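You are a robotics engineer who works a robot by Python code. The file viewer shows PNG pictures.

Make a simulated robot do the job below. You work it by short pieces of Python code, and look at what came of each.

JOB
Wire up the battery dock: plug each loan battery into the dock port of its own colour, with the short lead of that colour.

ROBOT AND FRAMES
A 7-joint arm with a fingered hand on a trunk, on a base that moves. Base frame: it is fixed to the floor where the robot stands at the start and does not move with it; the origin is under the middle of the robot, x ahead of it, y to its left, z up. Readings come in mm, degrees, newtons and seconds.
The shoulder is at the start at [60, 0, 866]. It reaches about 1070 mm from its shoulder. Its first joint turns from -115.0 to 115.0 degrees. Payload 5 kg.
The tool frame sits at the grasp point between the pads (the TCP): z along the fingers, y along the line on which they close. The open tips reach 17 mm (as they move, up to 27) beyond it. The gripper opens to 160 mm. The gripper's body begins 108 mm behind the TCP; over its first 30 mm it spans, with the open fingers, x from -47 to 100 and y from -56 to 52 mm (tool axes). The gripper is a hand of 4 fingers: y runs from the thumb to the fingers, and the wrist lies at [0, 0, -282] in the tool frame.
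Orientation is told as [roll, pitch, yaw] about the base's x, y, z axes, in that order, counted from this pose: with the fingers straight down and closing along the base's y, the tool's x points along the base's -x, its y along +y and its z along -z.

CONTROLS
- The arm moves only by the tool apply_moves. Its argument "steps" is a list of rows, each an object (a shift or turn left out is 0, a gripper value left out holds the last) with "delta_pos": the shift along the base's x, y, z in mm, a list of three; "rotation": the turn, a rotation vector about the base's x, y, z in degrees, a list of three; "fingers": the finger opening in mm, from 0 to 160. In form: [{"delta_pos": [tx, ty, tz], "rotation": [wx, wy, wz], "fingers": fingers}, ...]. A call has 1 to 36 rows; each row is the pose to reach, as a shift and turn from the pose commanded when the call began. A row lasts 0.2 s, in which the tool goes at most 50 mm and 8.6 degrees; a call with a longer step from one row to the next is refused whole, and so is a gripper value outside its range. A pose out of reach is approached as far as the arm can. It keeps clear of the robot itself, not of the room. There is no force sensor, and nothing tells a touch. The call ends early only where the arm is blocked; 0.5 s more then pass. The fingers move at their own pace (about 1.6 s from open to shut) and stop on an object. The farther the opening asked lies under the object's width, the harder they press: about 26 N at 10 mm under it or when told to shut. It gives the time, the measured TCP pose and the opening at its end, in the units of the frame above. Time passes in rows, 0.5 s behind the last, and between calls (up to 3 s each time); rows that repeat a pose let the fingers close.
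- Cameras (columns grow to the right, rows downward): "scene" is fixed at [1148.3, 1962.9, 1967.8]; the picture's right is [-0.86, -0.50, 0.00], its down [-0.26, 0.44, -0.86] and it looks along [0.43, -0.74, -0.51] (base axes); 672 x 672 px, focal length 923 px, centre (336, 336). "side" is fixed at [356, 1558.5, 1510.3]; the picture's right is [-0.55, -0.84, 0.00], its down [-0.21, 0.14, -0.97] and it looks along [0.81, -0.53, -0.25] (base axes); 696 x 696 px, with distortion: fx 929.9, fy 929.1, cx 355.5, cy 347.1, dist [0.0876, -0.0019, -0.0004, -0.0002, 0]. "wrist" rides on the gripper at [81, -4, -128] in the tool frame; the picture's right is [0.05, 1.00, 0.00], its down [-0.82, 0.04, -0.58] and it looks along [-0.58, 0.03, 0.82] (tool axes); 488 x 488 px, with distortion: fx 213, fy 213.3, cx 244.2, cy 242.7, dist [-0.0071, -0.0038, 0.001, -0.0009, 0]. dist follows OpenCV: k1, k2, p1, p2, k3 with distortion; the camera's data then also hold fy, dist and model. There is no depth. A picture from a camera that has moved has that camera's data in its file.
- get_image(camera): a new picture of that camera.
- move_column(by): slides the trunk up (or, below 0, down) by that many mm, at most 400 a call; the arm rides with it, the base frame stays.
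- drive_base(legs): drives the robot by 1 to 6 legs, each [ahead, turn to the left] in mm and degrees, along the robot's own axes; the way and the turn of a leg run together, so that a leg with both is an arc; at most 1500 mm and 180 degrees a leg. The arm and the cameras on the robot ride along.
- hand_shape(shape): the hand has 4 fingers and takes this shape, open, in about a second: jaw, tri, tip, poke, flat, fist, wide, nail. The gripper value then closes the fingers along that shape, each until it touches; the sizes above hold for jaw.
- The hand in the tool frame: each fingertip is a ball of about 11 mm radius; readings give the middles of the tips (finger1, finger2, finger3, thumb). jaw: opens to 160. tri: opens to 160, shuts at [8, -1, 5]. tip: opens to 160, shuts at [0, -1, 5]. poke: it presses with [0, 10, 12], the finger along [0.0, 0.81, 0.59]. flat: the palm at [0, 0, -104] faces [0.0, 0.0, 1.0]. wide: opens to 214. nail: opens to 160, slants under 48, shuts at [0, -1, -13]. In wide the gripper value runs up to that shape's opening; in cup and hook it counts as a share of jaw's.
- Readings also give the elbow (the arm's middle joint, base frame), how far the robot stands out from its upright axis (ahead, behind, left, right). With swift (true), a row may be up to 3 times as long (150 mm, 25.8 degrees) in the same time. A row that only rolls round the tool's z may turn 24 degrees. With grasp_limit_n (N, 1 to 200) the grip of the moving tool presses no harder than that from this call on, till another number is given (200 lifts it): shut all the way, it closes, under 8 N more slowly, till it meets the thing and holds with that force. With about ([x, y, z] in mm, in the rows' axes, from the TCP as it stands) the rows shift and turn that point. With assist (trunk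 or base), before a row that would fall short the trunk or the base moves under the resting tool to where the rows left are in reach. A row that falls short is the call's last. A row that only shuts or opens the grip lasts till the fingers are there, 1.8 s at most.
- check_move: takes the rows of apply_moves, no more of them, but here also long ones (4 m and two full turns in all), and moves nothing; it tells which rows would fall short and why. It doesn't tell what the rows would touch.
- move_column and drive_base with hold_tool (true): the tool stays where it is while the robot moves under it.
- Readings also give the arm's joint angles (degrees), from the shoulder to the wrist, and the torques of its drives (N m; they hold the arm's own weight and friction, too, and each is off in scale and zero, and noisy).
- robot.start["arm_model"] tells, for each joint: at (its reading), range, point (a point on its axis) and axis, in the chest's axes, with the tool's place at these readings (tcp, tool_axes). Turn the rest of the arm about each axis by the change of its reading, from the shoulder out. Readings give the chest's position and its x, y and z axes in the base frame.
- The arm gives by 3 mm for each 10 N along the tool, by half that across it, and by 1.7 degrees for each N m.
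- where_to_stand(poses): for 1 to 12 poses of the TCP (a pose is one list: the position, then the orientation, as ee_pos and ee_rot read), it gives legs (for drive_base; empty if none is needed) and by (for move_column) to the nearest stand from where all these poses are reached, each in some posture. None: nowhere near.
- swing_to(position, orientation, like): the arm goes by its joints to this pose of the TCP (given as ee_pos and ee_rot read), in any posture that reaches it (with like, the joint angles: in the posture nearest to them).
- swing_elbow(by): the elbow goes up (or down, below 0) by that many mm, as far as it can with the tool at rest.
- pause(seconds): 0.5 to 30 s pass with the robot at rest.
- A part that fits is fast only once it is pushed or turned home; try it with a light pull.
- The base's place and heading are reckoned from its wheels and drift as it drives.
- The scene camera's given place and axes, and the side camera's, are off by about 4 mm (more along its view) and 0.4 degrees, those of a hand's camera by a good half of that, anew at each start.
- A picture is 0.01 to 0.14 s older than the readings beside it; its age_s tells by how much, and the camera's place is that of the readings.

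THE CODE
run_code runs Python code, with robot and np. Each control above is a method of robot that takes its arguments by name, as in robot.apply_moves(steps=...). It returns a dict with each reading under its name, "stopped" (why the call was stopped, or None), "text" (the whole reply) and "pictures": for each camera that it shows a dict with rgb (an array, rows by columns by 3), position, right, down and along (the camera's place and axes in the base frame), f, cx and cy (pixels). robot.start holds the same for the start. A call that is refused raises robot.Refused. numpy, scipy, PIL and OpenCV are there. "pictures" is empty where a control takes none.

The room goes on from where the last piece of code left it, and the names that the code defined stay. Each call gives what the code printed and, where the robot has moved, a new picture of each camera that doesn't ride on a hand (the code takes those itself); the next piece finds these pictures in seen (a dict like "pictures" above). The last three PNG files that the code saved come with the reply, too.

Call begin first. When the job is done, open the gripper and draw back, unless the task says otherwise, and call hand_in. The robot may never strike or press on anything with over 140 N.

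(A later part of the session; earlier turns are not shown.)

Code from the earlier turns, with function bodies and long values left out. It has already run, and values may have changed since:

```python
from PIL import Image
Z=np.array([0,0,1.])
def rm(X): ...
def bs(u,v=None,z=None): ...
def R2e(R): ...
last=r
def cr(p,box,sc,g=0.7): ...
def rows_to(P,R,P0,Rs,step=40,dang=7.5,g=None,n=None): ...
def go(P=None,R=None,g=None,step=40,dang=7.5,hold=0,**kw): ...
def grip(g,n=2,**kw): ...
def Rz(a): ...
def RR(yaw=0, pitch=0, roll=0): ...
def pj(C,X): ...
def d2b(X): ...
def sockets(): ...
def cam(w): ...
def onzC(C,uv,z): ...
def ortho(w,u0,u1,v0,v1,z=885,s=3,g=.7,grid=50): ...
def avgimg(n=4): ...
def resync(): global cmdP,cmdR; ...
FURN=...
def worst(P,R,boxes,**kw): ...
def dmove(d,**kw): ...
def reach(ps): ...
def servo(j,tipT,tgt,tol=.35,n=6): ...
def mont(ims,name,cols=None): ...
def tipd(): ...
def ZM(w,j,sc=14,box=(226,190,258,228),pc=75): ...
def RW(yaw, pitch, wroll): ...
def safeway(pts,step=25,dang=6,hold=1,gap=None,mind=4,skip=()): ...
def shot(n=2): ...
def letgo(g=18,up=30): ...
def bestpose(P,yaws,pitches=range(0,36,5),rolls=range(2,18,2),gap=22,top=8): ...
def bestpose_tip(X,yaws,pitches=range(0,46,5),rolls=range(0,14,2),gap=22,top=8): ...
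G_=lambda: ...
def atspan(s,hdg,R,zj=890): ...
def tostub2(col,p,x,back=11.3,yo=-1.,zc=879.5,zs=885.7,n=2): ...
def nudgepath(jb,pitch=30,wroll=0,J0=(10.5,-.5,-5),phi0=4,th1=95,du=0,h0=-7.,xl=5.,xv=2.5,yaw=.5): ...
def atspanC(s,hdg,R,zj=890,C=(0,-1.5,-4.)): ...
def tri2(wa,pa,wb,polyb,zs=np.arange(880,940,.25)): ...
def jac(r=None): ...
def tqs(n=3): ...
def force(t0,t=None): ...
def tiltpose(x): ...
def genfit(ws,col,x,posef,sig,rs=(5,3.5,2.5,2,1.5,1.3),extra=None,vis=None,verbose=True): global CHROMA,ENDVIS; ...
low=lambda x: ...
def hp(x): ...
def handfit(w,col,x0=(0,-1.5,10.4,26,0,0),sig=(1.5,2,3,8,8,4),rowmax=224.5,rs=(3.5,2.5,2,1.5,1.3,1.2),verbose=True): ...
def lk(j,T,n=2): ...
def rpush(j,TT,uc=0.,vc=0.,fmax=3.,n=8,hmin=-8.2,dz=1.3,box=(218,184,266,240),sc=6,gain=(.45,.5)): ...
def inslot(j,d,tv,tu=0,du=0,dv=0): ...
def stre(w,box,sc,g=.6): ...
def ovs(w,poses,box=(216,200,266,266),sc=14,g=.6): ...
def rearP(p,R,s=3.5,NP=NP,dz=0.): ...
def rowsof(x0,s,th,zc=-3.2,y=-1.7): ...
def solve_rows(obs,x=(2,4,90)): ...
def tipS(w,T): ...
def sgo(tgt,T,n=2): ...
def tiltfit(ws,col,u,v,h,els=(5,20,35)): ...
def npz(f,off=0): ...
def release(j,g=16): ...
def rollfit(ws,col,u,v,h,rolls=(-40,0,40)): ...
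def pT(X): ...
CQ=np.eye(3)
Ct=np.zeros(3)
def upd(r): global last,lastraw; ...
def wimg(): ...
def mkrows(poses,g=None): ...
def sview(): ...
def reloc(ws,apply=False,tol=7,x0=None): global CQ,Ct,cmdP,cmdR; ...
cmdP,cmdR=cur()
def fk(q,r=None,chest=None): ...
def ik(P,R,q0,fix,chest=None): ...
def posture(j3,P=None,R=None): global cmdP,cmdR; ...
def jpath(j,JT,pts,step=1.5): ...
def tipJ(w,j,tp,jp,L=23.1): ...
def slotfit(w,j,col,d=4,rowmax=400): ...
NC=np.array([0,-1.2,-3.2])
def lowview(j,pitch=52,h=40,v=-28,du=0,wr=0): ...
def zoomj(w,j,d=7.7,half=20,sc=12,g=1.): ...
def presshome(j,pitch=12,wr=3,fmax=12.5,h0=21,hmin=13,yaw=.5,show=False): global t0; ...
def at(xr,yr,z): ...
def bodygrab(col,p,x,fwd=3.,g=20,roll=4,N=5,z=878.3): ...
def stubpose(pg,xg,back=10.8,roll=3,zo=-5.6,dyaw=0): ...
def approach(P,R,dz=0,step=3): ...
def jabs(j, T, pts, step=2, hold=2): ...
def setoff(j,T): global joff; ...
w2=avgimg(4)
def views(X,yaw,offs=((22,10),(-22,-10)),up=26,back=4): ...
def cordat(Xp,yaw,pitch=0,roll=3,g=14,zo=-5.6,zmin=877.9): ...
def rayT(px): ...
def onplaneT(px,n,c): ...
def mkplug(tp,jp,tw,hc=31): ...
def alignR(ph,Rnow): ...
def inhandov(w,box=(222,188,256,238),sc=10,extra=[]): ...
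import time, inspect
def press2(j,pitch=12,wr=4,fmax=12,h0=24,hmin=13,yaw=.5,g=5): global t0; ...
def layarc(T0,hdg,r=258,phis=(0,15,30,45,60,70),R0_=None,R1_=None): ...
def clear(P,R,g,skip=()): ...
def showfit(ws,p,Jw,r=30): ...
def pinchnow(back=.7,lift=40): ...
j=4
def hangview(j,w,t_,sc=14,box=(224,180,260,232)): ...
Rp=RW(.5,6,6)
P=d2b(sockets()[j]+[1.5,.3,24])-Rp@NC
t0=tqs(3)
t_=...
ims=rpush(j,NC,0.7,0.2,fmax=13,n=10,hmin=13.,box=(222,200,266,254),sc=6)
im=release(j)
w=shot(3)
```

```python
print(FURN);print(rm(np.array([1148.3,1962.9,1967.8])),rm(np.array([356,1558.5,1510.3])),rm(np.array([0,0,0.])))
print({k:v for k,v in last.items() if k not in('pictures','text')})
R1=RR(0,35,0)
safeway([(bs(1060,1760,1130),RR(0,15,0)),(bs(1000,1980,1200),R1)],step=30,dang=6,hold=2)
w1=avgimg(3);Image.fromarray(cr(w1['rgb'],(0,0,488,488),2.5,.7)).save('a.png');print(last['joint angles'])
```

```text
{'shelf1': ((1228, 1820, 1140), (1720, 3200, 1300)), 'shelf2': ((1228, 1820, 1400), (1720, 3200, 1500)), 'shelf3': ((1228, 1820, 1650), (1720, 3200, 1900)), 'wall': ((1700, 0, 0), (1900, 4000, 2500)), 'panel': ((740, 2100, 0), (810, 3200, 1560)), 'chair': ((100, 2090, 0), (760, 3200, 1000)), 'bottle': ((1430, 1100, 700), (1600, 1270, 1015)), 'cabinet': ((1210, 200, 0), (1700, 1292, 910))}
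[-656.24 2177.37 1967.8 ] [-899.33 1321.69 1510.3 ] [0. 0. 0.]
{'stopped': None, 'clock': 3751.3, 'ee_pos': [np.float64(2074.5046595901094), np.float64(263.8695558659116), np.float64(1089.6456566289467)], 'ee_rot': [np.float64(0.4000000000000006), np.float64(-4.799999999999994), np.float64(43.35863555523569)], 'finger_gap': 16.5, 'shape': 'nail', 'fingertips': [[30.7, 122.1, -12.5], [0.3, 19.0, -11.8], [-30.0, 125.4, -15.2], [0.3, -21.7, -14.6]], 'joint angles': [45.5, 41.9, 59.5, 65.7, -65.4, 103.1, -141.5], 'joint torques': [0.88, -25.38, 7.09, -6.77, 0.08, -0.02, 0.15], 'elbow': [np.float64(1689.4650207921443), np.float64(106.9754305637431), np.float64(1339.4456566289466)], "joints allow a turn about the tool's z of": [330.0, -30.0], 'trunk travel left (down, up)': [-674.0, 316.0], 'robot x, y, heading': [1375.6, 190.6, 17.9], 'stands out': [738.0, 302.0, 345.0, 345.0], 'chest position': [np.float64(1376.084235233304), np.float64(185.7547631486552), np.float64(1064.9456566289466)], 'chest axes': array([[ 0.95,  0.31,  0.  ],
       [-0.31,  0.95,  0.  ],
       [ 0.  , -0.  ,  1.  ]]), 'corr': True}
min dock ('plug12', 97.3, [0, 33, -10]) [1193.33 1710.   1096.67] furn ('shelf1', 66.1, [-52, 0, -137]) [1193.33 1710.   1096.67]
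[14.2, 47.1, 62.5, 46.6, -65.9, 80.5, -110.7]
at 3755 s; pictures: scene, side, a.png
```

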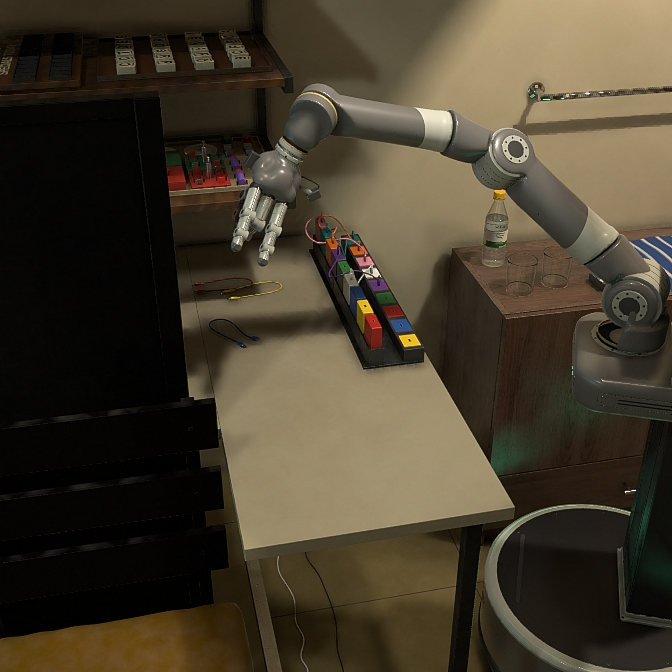

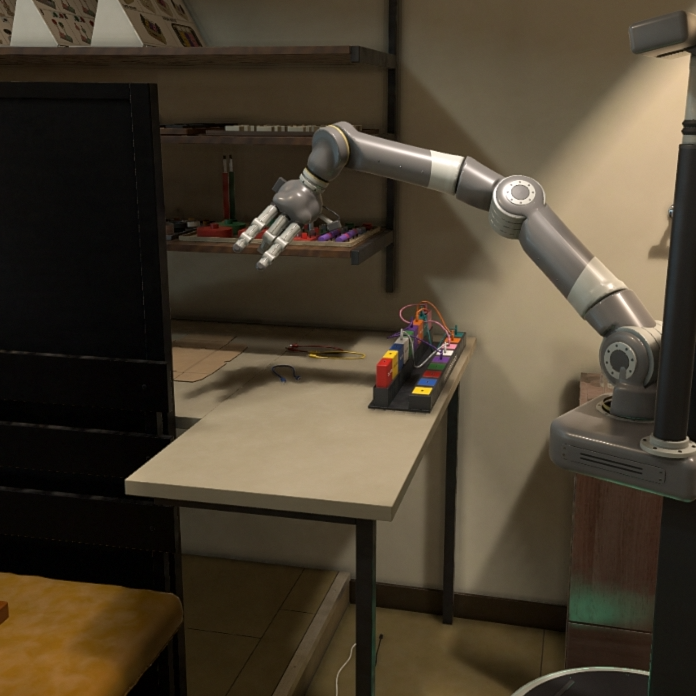

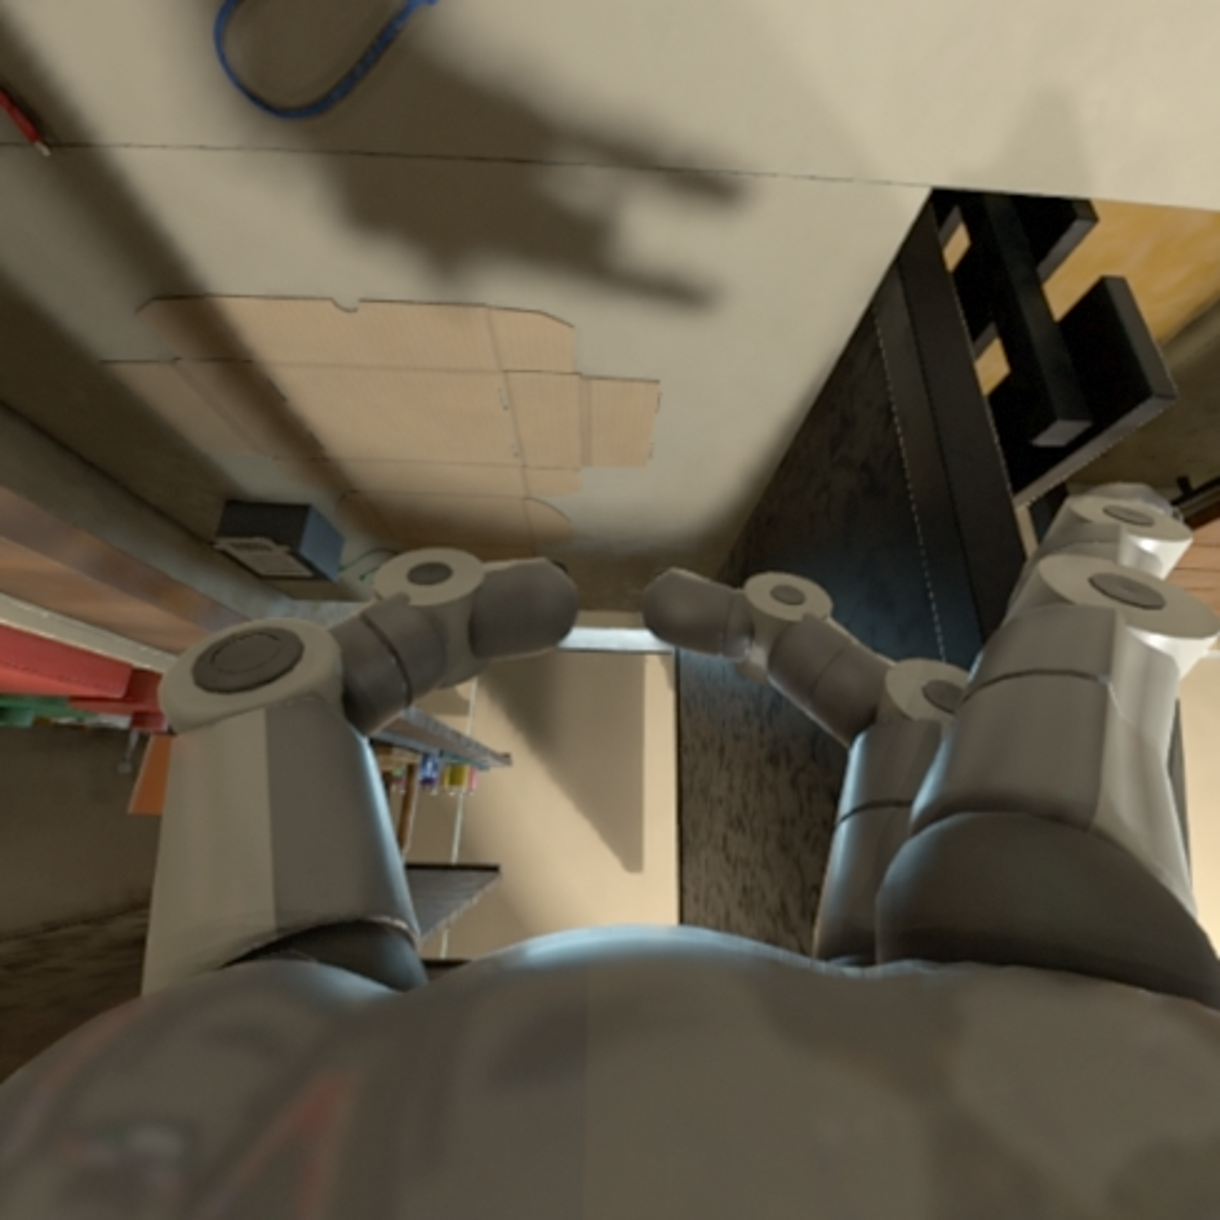

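```python
R1=RR(-8,62,0)
ok,t=reach([(bs(1030,2150,1250),R1)]);print(ok,t[:200])
safeway([(bs(1030,2150,1250),R1)],step=30,dang=6,hold=2)
w2=avgimg(5);print(last['joint angles'])
Image.fromarray(cr(w2['rgb'],(0,0,488,280),3.5,.6)[::-1,::-1]).save('a.png')
Image.fromarray(ortho(w2,700,1750,2050,3250,z=883,s=1,grid=100,g=.6)).save('b.png')
```

```text
False would fall short: row 1 (row 1: the arm is stretched; short by 44.0 mm and 7.0 degrees; the last pose is in reach with the trunk moved by 50.0 mm; with assist the robot looks for a place from which th
min dock ('bats', 286.2, [88, -4, -137]) [1005.   2008.33 1208.33] furn ('panel', 72.4, [-30, 124, -14]) [1015. 2065. 1225.]
STOP None err [ -7.11 -40.4  -14.15] 6.414360122255872 [-5.1, 61.5, 58.3, 12.9, -68.8, 65.2, -110.1]
Traceback (most recent call last):
  File "code575", line 3, in <module>
    safeway([(bs(1030,2150,1250),R1)],step=30,dang=6,hold=2)
    ~~~~~~~^^^^^^^^^^^^^^^^^^^^^^^^^^^^^^^^^^^^^^^^^^^^^^^^^
  File "code237", line 10, in safeway
    for i in range(0,len(ps),36): r=run(ps[i:i+36])
                                    ~~~^^^^^^^^^^^^
  File "code145", line 14, in run
    cmdP,cmdR=P,R;raise RuntimeError('fell short')
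                  ^^^^^^^^^^^^^^^^^^^^^^^^^^^^^^^^
RuntimeError: fell short
at 3756 s; pictures: scene, side
```

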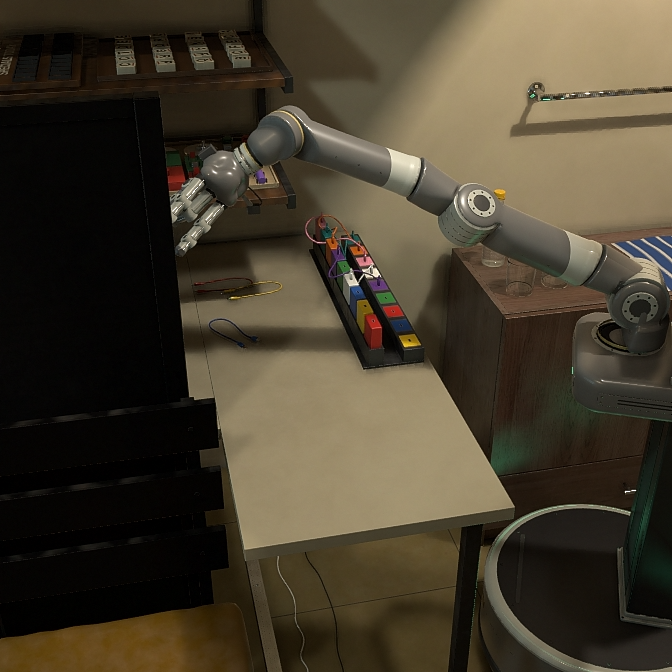

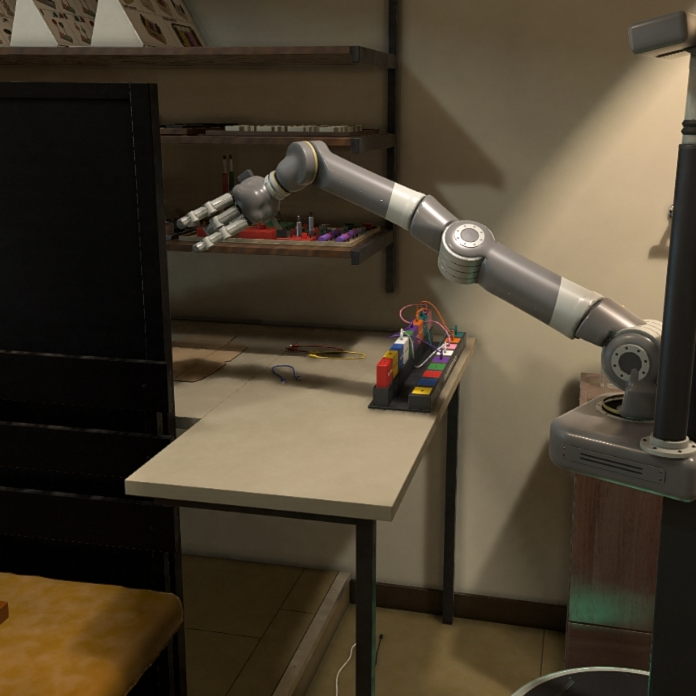

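```python
resync();w2=avgimg(6);print(last['joint angles'],rm(cmdP))
Image.fromarray(cr(w2['rgb'],(0,0,488,280),3.5,.6)[::-1,::-1]).save('a.png')
Image.fromarray(ortho(w2,700,1750,2050,3250,z=883,s=1,grid=100,g=.6)).save('b.png')
```

```text
[-5.1, 61.5, 58.3, 12.9, -68.8, 65.2, -110.1] [1023.31 2109.76 1237.02]
at 3756 s; pictures: a.png, b.png
```

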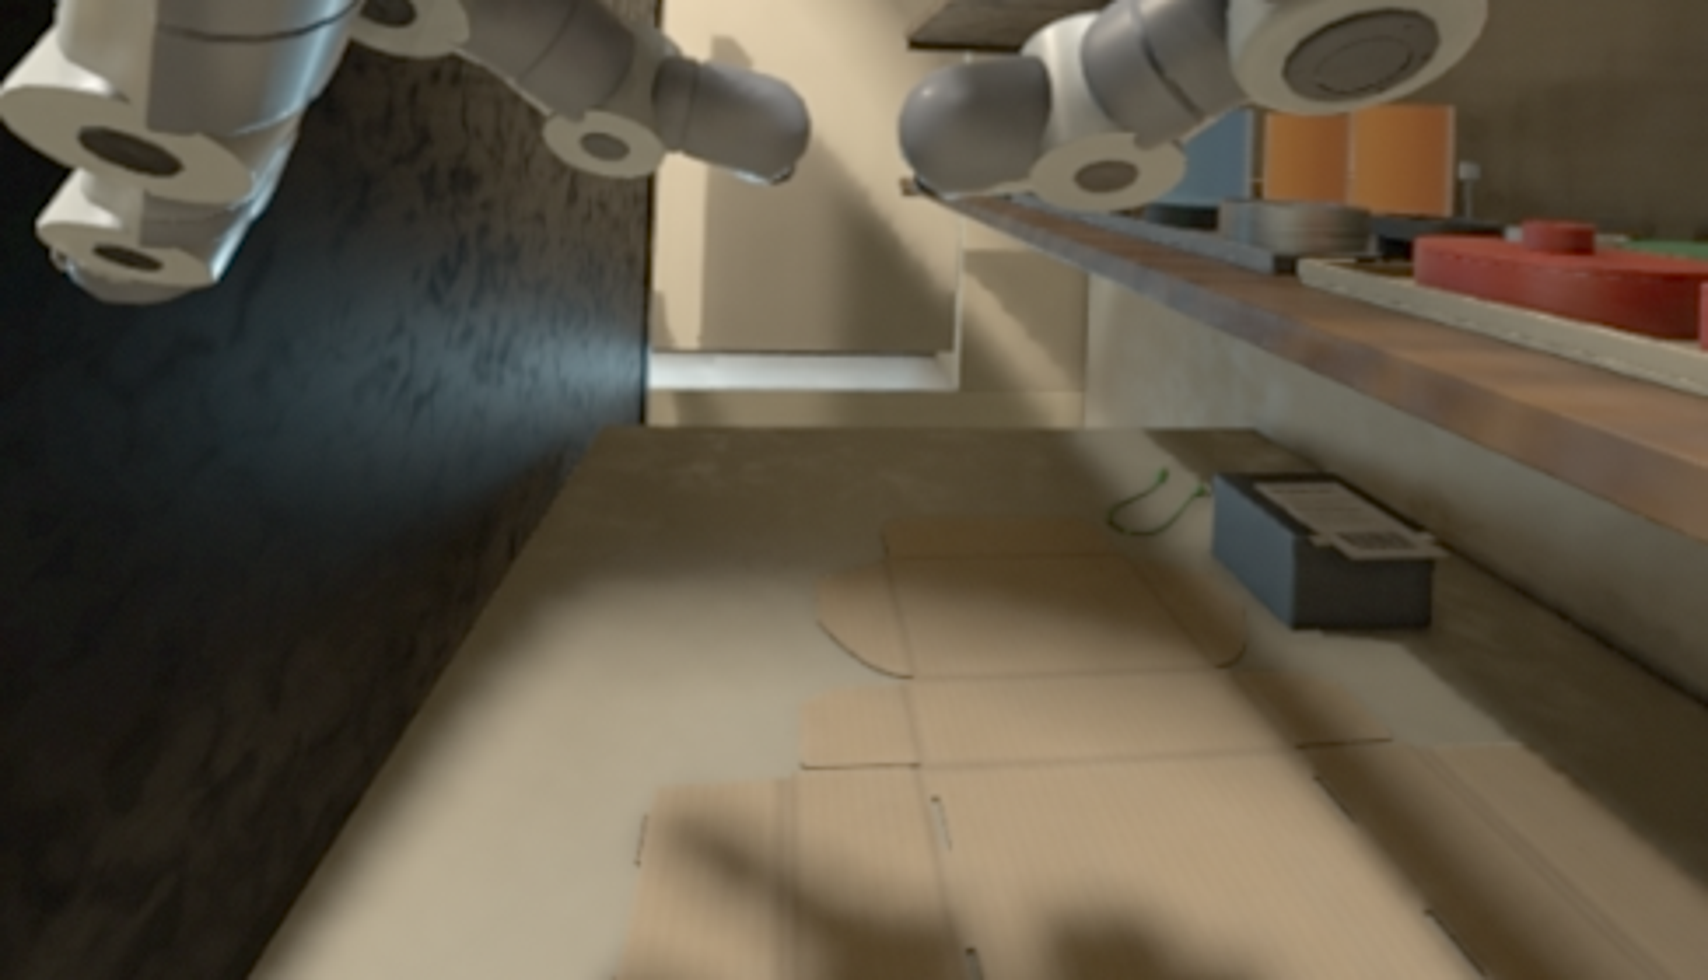

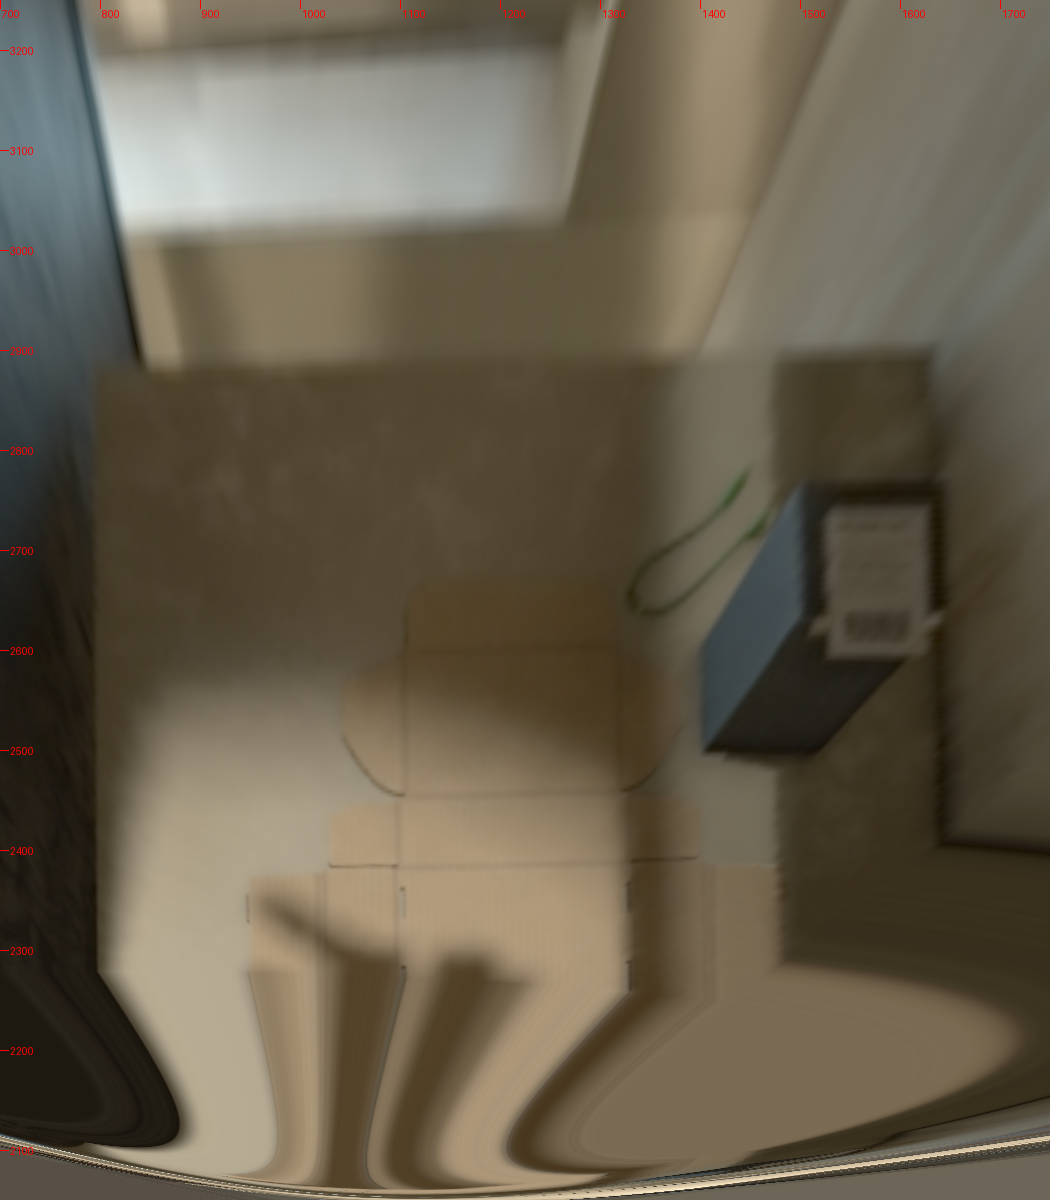

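```python
def wts(ps):
    L=[[float(v) for v in np.r_[CQ.T@(P-Ct),R2e(CQ.T@R)]] for P,R in ps];r=robot.where_to_stand(poses=L);return r
for yaw,pitch in ((-25,70),(-25,50),(180,45)):
    r=wts([(bs(1335,2645,890),RR(yaw,pitch,0))]);print(yaw,pitch,r['text'][:400])
safeway([(bs(980,1950,1230),RR(0,45,0)),(bs(700,1750,1300),RR(20,50,0)),(bs(520,1750,1400),RR(35,48,0))],step=35,dang=7,hold=2)
wa=avgimg(3);print(last['joint angles'])
safeway([(bs(350,1550,1400),RR(70,48,0))],step=35,dang=7,hold=2)
wb=avgimg(3);print(last['joint angles'])
Image.fromarray(cr(wa['rgb'],(0,0,488,330),3,.6)[::-1,::-1]).save('a.png')
Image.fromarray(cr(wb['rgb'],(0,0,488,330),3,.6)[::-1,::-1]).save('b.png')
```

```text
-25 70 legs: None
by: None
-25 50 legs: None
by: None
180 45 legs: None
by: None
min dock ('bats', 271.7, [88, -4, -137]) [ 980. 1950. 1230.] furn ('panel', 70.8, [-30, 124, -14]) [1014.65 2077.81 1235.61]
[17.4, 17.3, 90.2, 71.5, -43.8, 70.4, -101.6]
min dock ('bats', 545.4, [88, -4, -137]) [ 498.75 1725.   1400.  ] furn ('panel', 387.1, [0, -62, -47]) [ 498.75 1725.   1400.  ]
[10.6, 20.5, 106.5, 76.9, -36.2, 70.6, -114.8]
at 3764 s; pictures: scene, side, a.png, b.png
```

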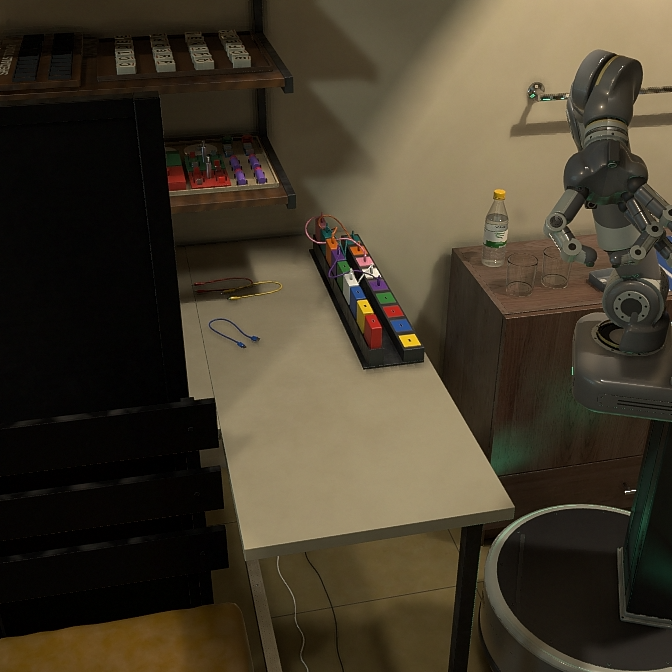

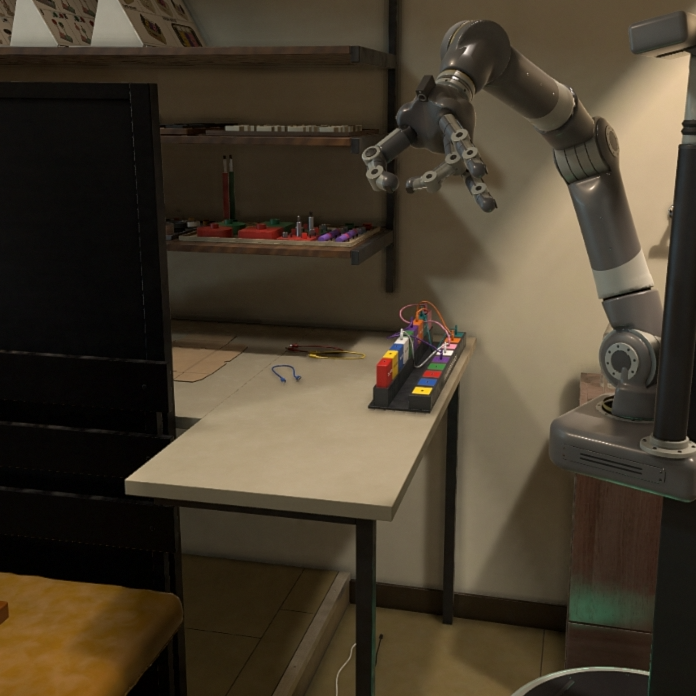

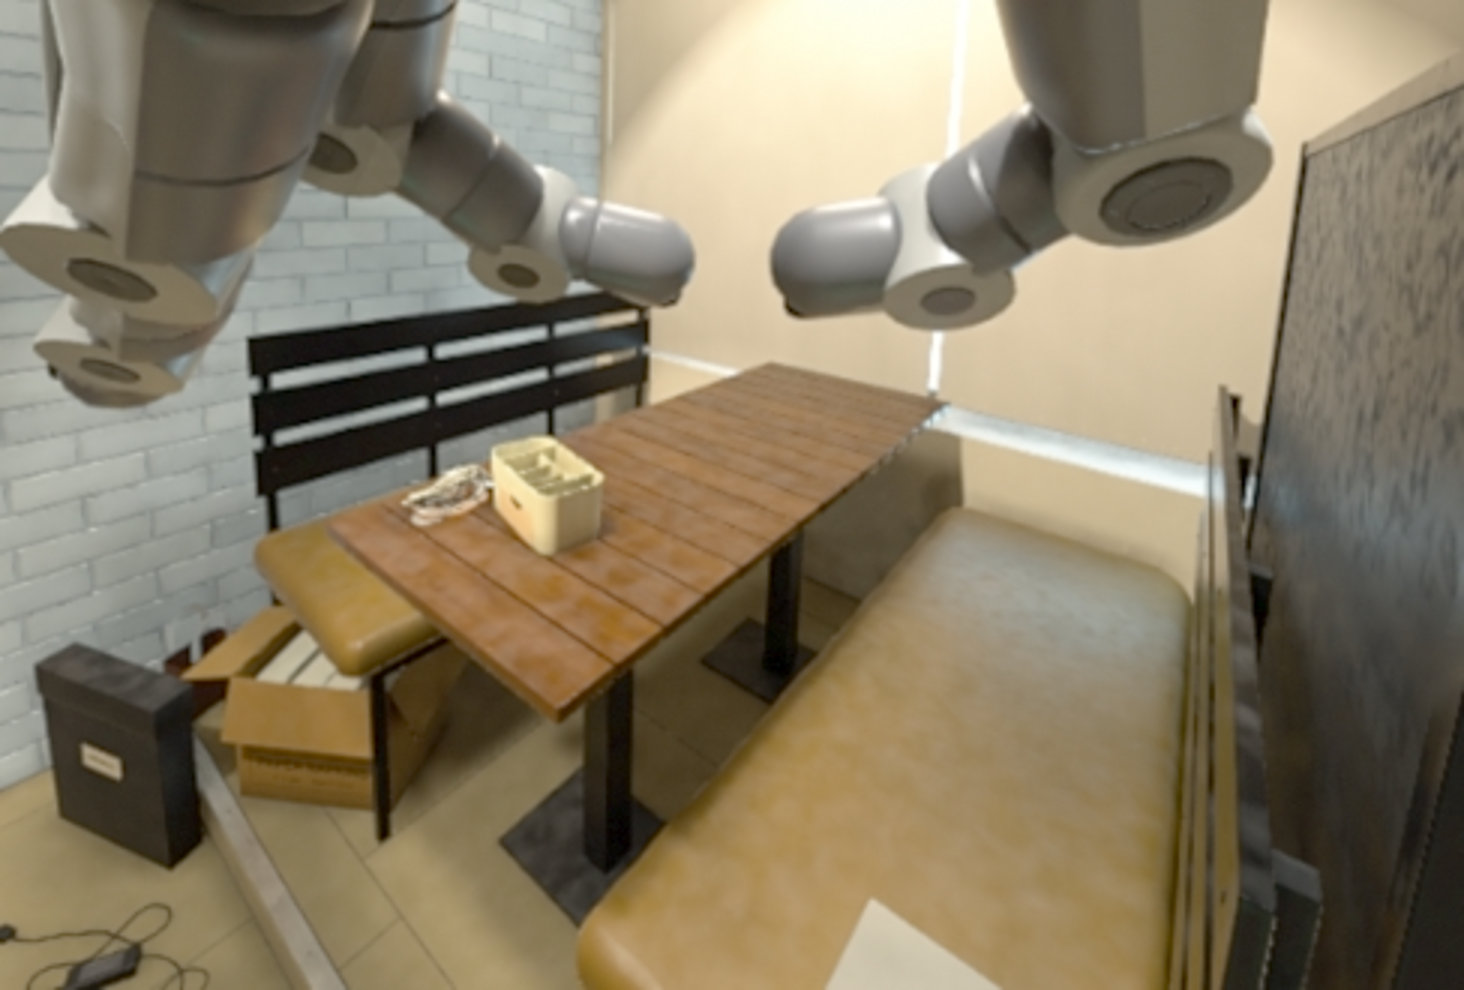

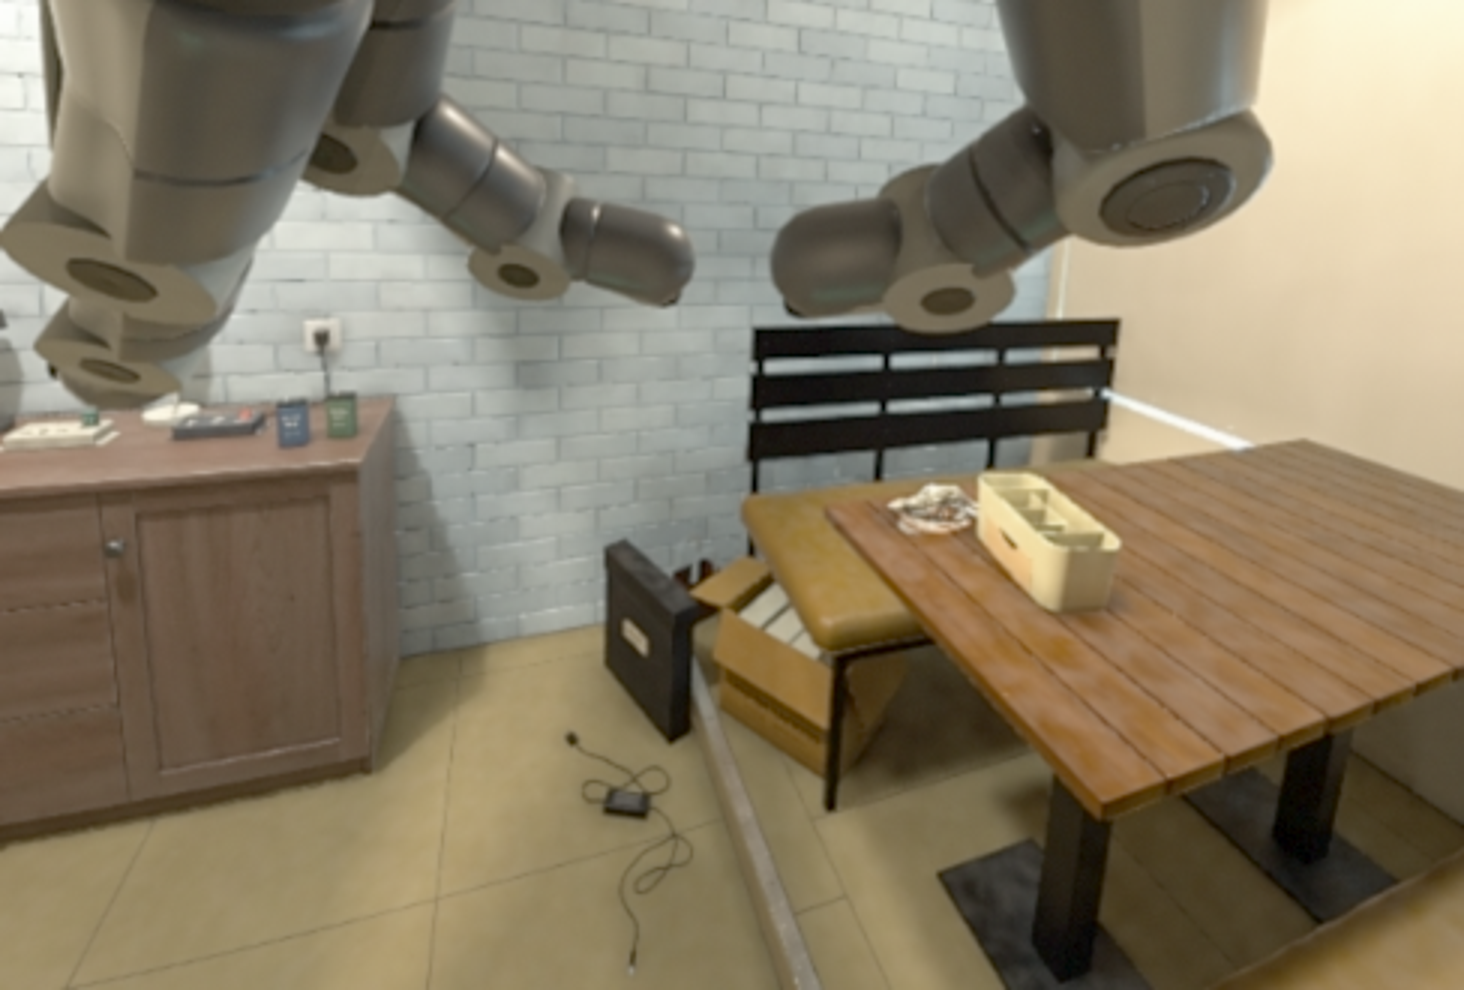

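```python
def standof(r):
    if r.get('legs') is None: return None
    x_,y_,h_=last['robot x, y, heading']
    for a,t_ in r['legs']:
        if abs(t_)<1e-6: x_+=a*np.cos(np.radians(h_));y_+=a*np.sin(np.radians(h_))
        else:
            Rr=a/np.radians(t_);x_+=Rr*(np.sin(np.radians(h_+t_))-np.sin(np.radians(h_)));y_-=Rr*(np.cos(np.radians(h_+t_))-np.cos(np.radians(h_)))
        h_+=t_
    return rm(CQ@np.array([x_,y_,0])+Ct)[:2].round(0),round(h_+47.1,1),r['by']
for (u_,v_) in ((1000,2250),(1050,2350),(1100,2450),(1200,2550),(1335,2645),(1000,2600),(1000,2700)):
    for yaw,pitch in ((-15,70),(165,-60),(165,-80)):
        r=wts([(bs(u_,v_,900),RR(yaw,pitch,0))]);print(u_,v_,yaw,pitch,standof(r))
print(robot.start['arm_model'])
```

```text
1000 2250 -15 70 (array([ 823., 1369.]), 65.0, 100.0)
1000 2250 165 -60 (array([ 823., 1369.]), 65.0, 100.0)
1000 2250 165 -80 (array([ 792., 1301.]), 65.0, -100.0)
1050 2350 -15 70 (array([ 855., 1437.]), 65.0, 100.0)
1050 2350 165 -60 (array([ 887., 1505.]), 65.0, 100.0)
1050 2350 165 -80 (array([ 855., 1437.]), 65.0, -200.0)
1100 2450 -15 70 (array([ 986., 1541.]), 80.0, -200.0)
1100 2450 165 -60 (array([ 918., 1573.]), 80.0, 200.0)
1100 2450 165 -80 (array([ 887., 1505.]), 65.0, -200.0)
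1200 2550 -15 70 (array([ 986., 1541.]), 80.0, -200.0)
1200 2550 165 -60 None
1200 2550 165 -80 (array([ 986., 1541.]), 80.0, -200.0)
1335 2645 -15 70 None
1335 2645 165 -60 None
1335 2645 165 -80 None
1000 2600 -15 70 None
1000 2600 165 -60 None
1000 2600 165 -80 (array([ 918., 1573.]), 95.0, -200.0)
1000 2700 -15 70 None
1000 2700 165 -60 None
1000 2700 165 -80 None
{'at': [-25.45, 14.54, 19.87, 59.65, -55.87, 135.57, -97.5], 'range': [[-112.0, 112.0], [-18.0, 155.0], [-147.0, 147.0], [2.0, 147.0], [-164.0, 164.0], [-164.0, 164.0], [-172.0, 172.0]], 'point': [[60.0, -0.1, -99.9], [60.0, -0.1, 0.1], [86.3, 12.4, 112.4], [174.4, 69.2, 365.2], [256.4, 141.5, 438.9], [443.0, 317.1, 515.2], [443.0, 317.1, 445.2]], 'axis': [[0.0, 0.0001, -1.0], [-0.4297, 0.903, 0.0001], [0.2267, 0.1077, 0.968], [-0.7012, 0.7079, 0.0854], [0.6979, 0.6568, 0.2855], [0.1131, 0.8586, -0.4999], [0.0001, 0.0003, -1.0]], 'slides': [False, False, False, False, False, False, False], 'tcp': [443.0, 317.2, 233.5], 'tool_axes': [[-1.0, 0.0, -0.0001], [0.0, 1.0, 0.0003], [0.0001, 0.0003, -1.0]]}
at 3764 s; pictures: scene, side
```

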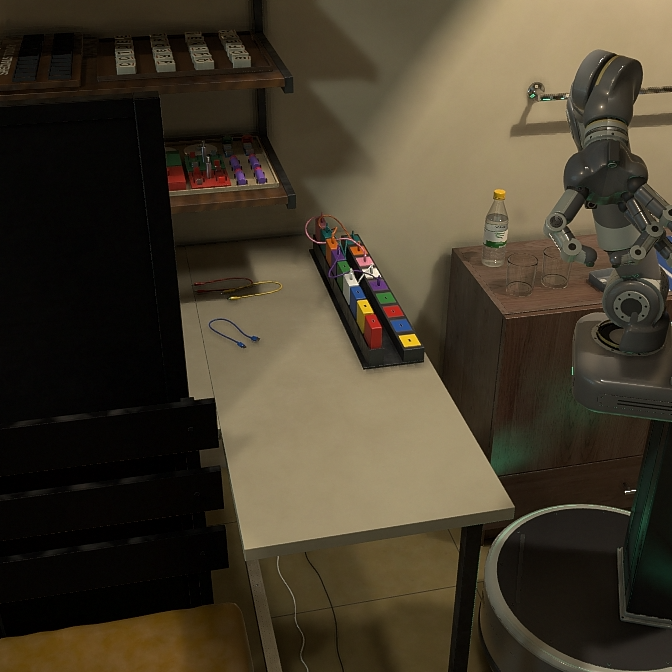

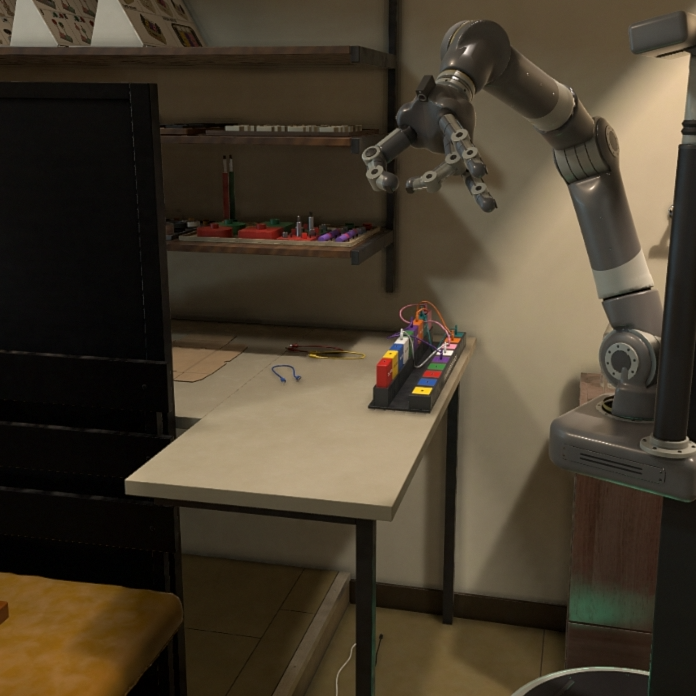

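```python
R1=RR(-30,35,0)
pts=[(bs(380,1450,1250),RR(30,35,0)),(bs(420,1420,1000),RR(0,30,0)),(bs(480,1470,720),R1)]
ps=[];p0=(cmdP,cmdR)
for p_ in pts: ps+=rows_to(p_[0],p_[1],*p0,35,7);p0=p_
print(min(worst(P,R,{'desk':((452,1579,820),(1700,2056,883)),'leg':((455,1579,0),(520,1640,860))},gap=16,shape='nail')[1] for P,R in ps),reach(ps[:36])[1][:300])
Image.fromarray(cr(seen['side']['rgb'],(0,380,696,696),2.5,.6)).save('a.png')
Image.fromarray(cr(seen['scene']['rgb'],(200,250,672,672),3,.6)).save('b.png')
```

```text
68.5 every row is in reach
fingertips at the last pose, as now bent (base frame): [[1350.0, 765.0, 713.0], [1397.0, 670.0, 730.0], [1395.0, 778.0, 750.0], [1404.0, 630.0, 732.0]]
at 3764 s; pictures: scene, side, a.png, b.png
```

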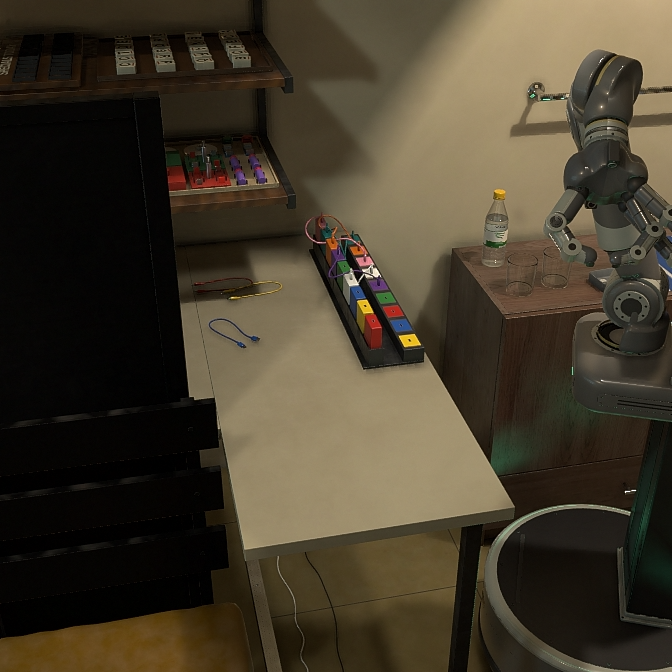

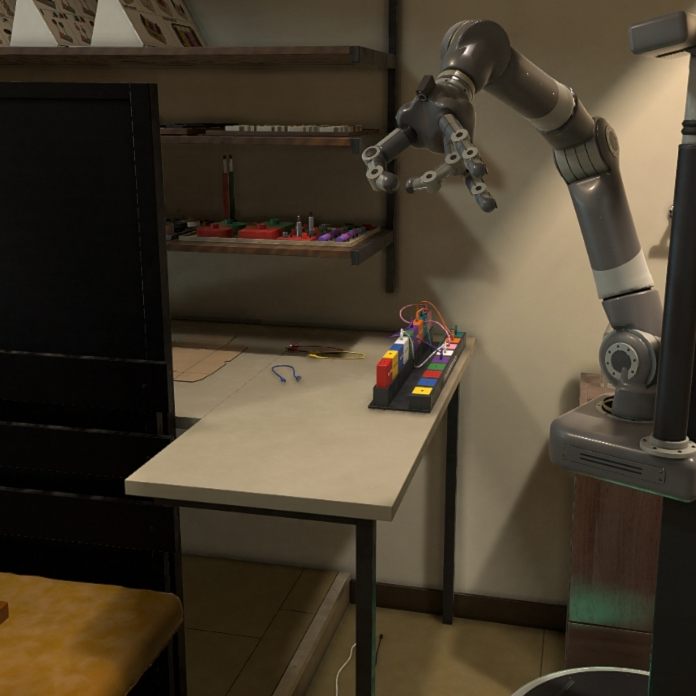

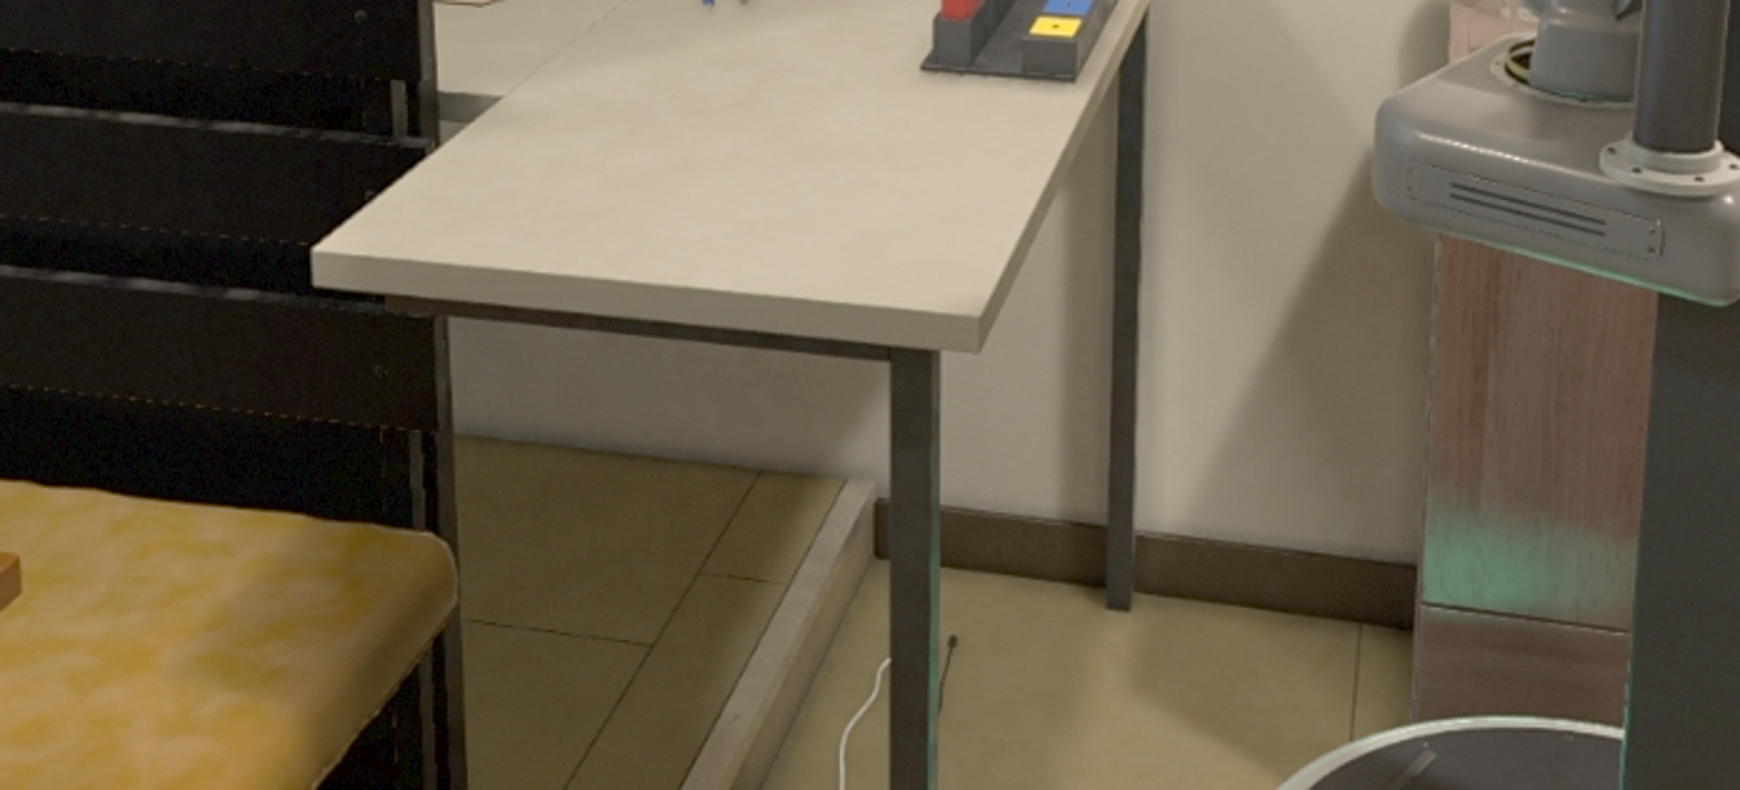

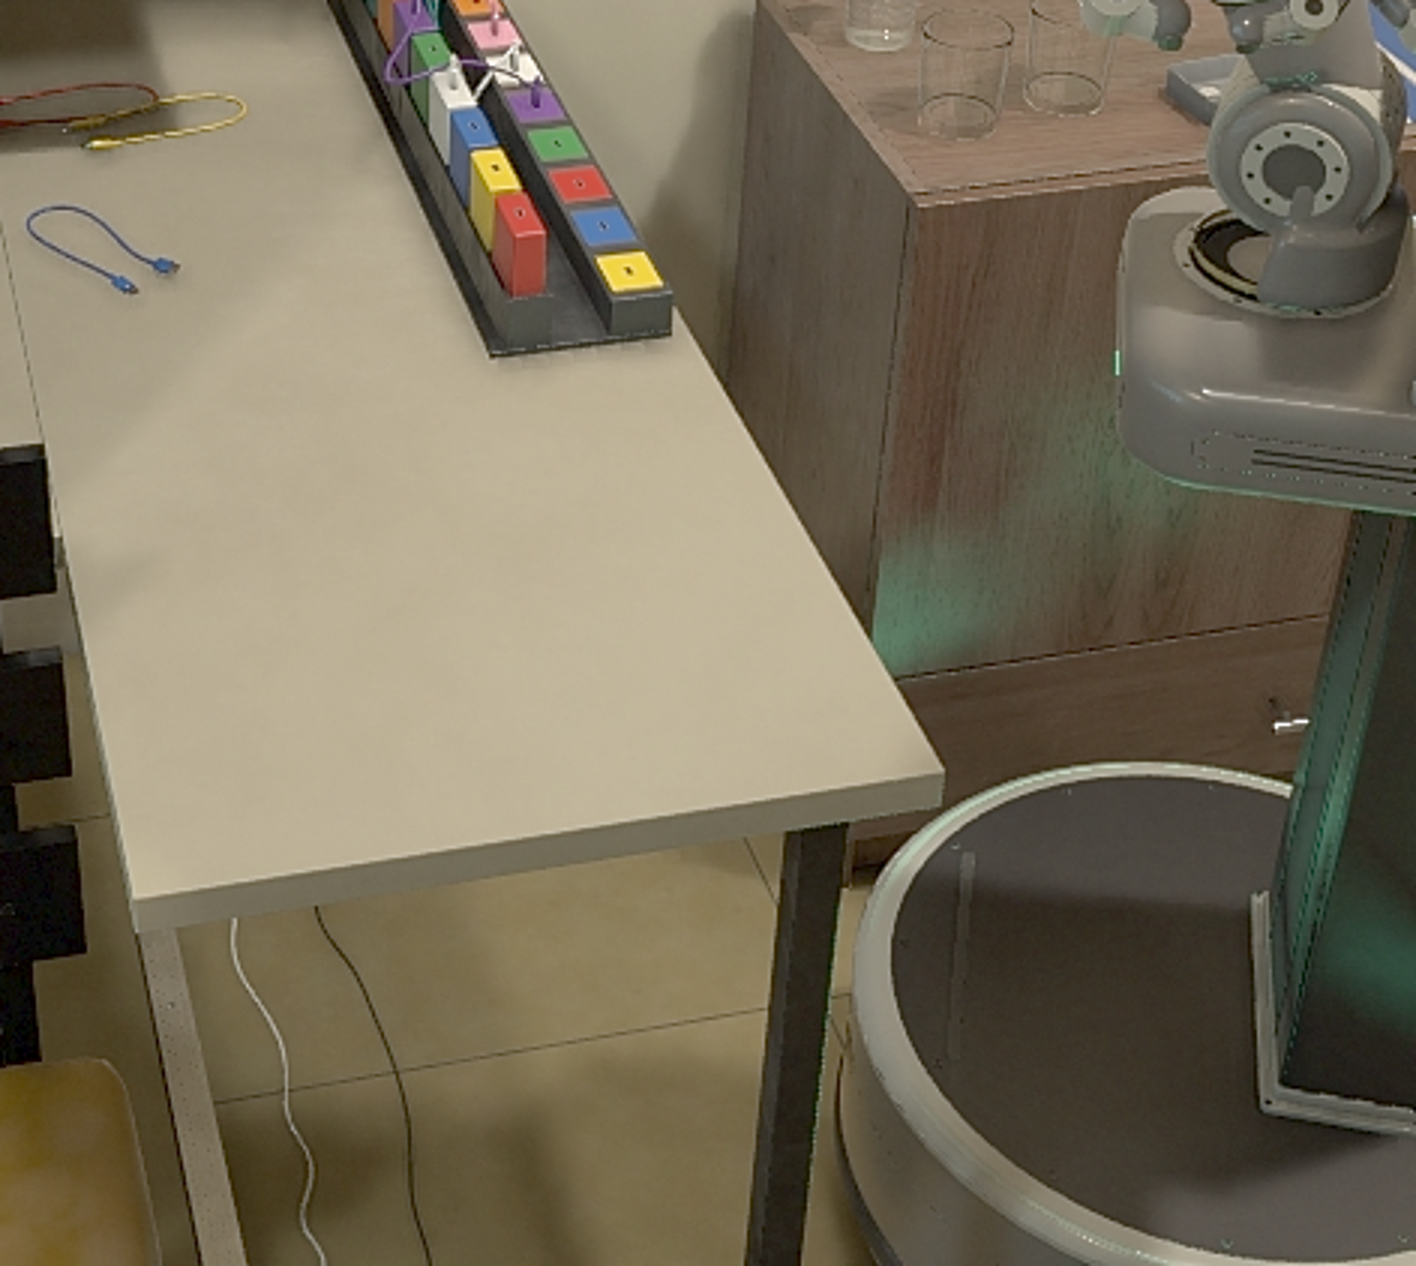

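```python
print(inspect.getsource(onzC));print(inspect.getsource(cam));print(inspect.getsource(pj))
Cs_=cam(seen['scene']);Cd_=cam(seen['side'])
def ray(C,px):
    a=onzC(C,np.array(px,float),0.);b=onzC(C,np.array(px,float),1000.);return a,(b-a)/1000
cx_,cy_,hh=last['robot x, y, heading'];RC=CQ@np.array([cx_,cy_,0])+Ct;RH=np.degrees(np.arctan2(CQ[1,0],CQ[0,0]))+hh
def torob(X): d=X-RC;return Rz(-RH)@d
print(rm(RC),RH+47.1)
s3=lambda x,y:(200+x/3-.33,250+y/3-.33);d3=lambda x,y:(x/2.5-.3,380+y/2.5-.3)
rim=[s3(853,960),s3(1140,762),s3(905,850),s3(1000,788),s3(1270,780),s3(880,1090),s3(960,1195)]
rimd=[d3(1280,788),d3(1400,735),d3(1530,718),d3(1620,727)]
for z in (200,250,300,350):
    print(z,[np.hypot(*torob(onzC(Cs_,np.array(q),z))[:2]).round(0) for q in rim],[np.hypot(*torob(onzC(Cd_,np.array(q),z))[:2]).round(0) for q in rimd])
    print('  col foot',[torob(onzC(Cs_,np.array(q),z+15)).round(0) for q in (s3(1262,1105),s3(1255,893),s3(1282,1082))])
print('step foot',[rm(onzC(Cd_,np.array(q),0.)).round(0) for q in (d3(873,560),d3(765,788))],'legs',rm(onzC(Cd_,np.array(d3(1118,608)),0.)).round(0))
print('cables',[rm(onzC(Cs_,np.array(q),0.)).round(0) for q in (s3(235,930),s3(290,1100),s3(325,1262),s3(318,910),s3(410,1120),s3(430,1262))])
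print('cab',rm(onzC(Cs_,np.array(s3(845,885)),0.)).round(0))
```

```text
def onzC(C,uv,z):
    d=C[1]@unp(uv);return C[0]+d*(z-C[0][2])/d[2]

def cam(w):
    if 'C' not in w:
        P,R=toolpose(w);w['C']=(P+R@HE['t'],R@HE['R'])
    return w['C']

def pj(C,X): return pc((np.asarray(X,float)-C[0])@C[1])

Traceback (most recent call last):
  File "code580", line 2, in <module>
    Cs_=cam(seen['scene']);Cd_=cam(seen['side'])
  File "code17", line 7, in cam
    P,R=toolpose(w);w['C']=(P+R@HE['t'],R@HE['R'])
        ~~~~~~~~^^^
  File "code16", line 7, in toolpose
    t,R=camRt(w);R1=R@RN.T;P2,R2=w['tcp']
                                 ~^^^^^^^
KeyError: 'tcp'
at 3764 s; pictures: none, as the robot has not moved
```

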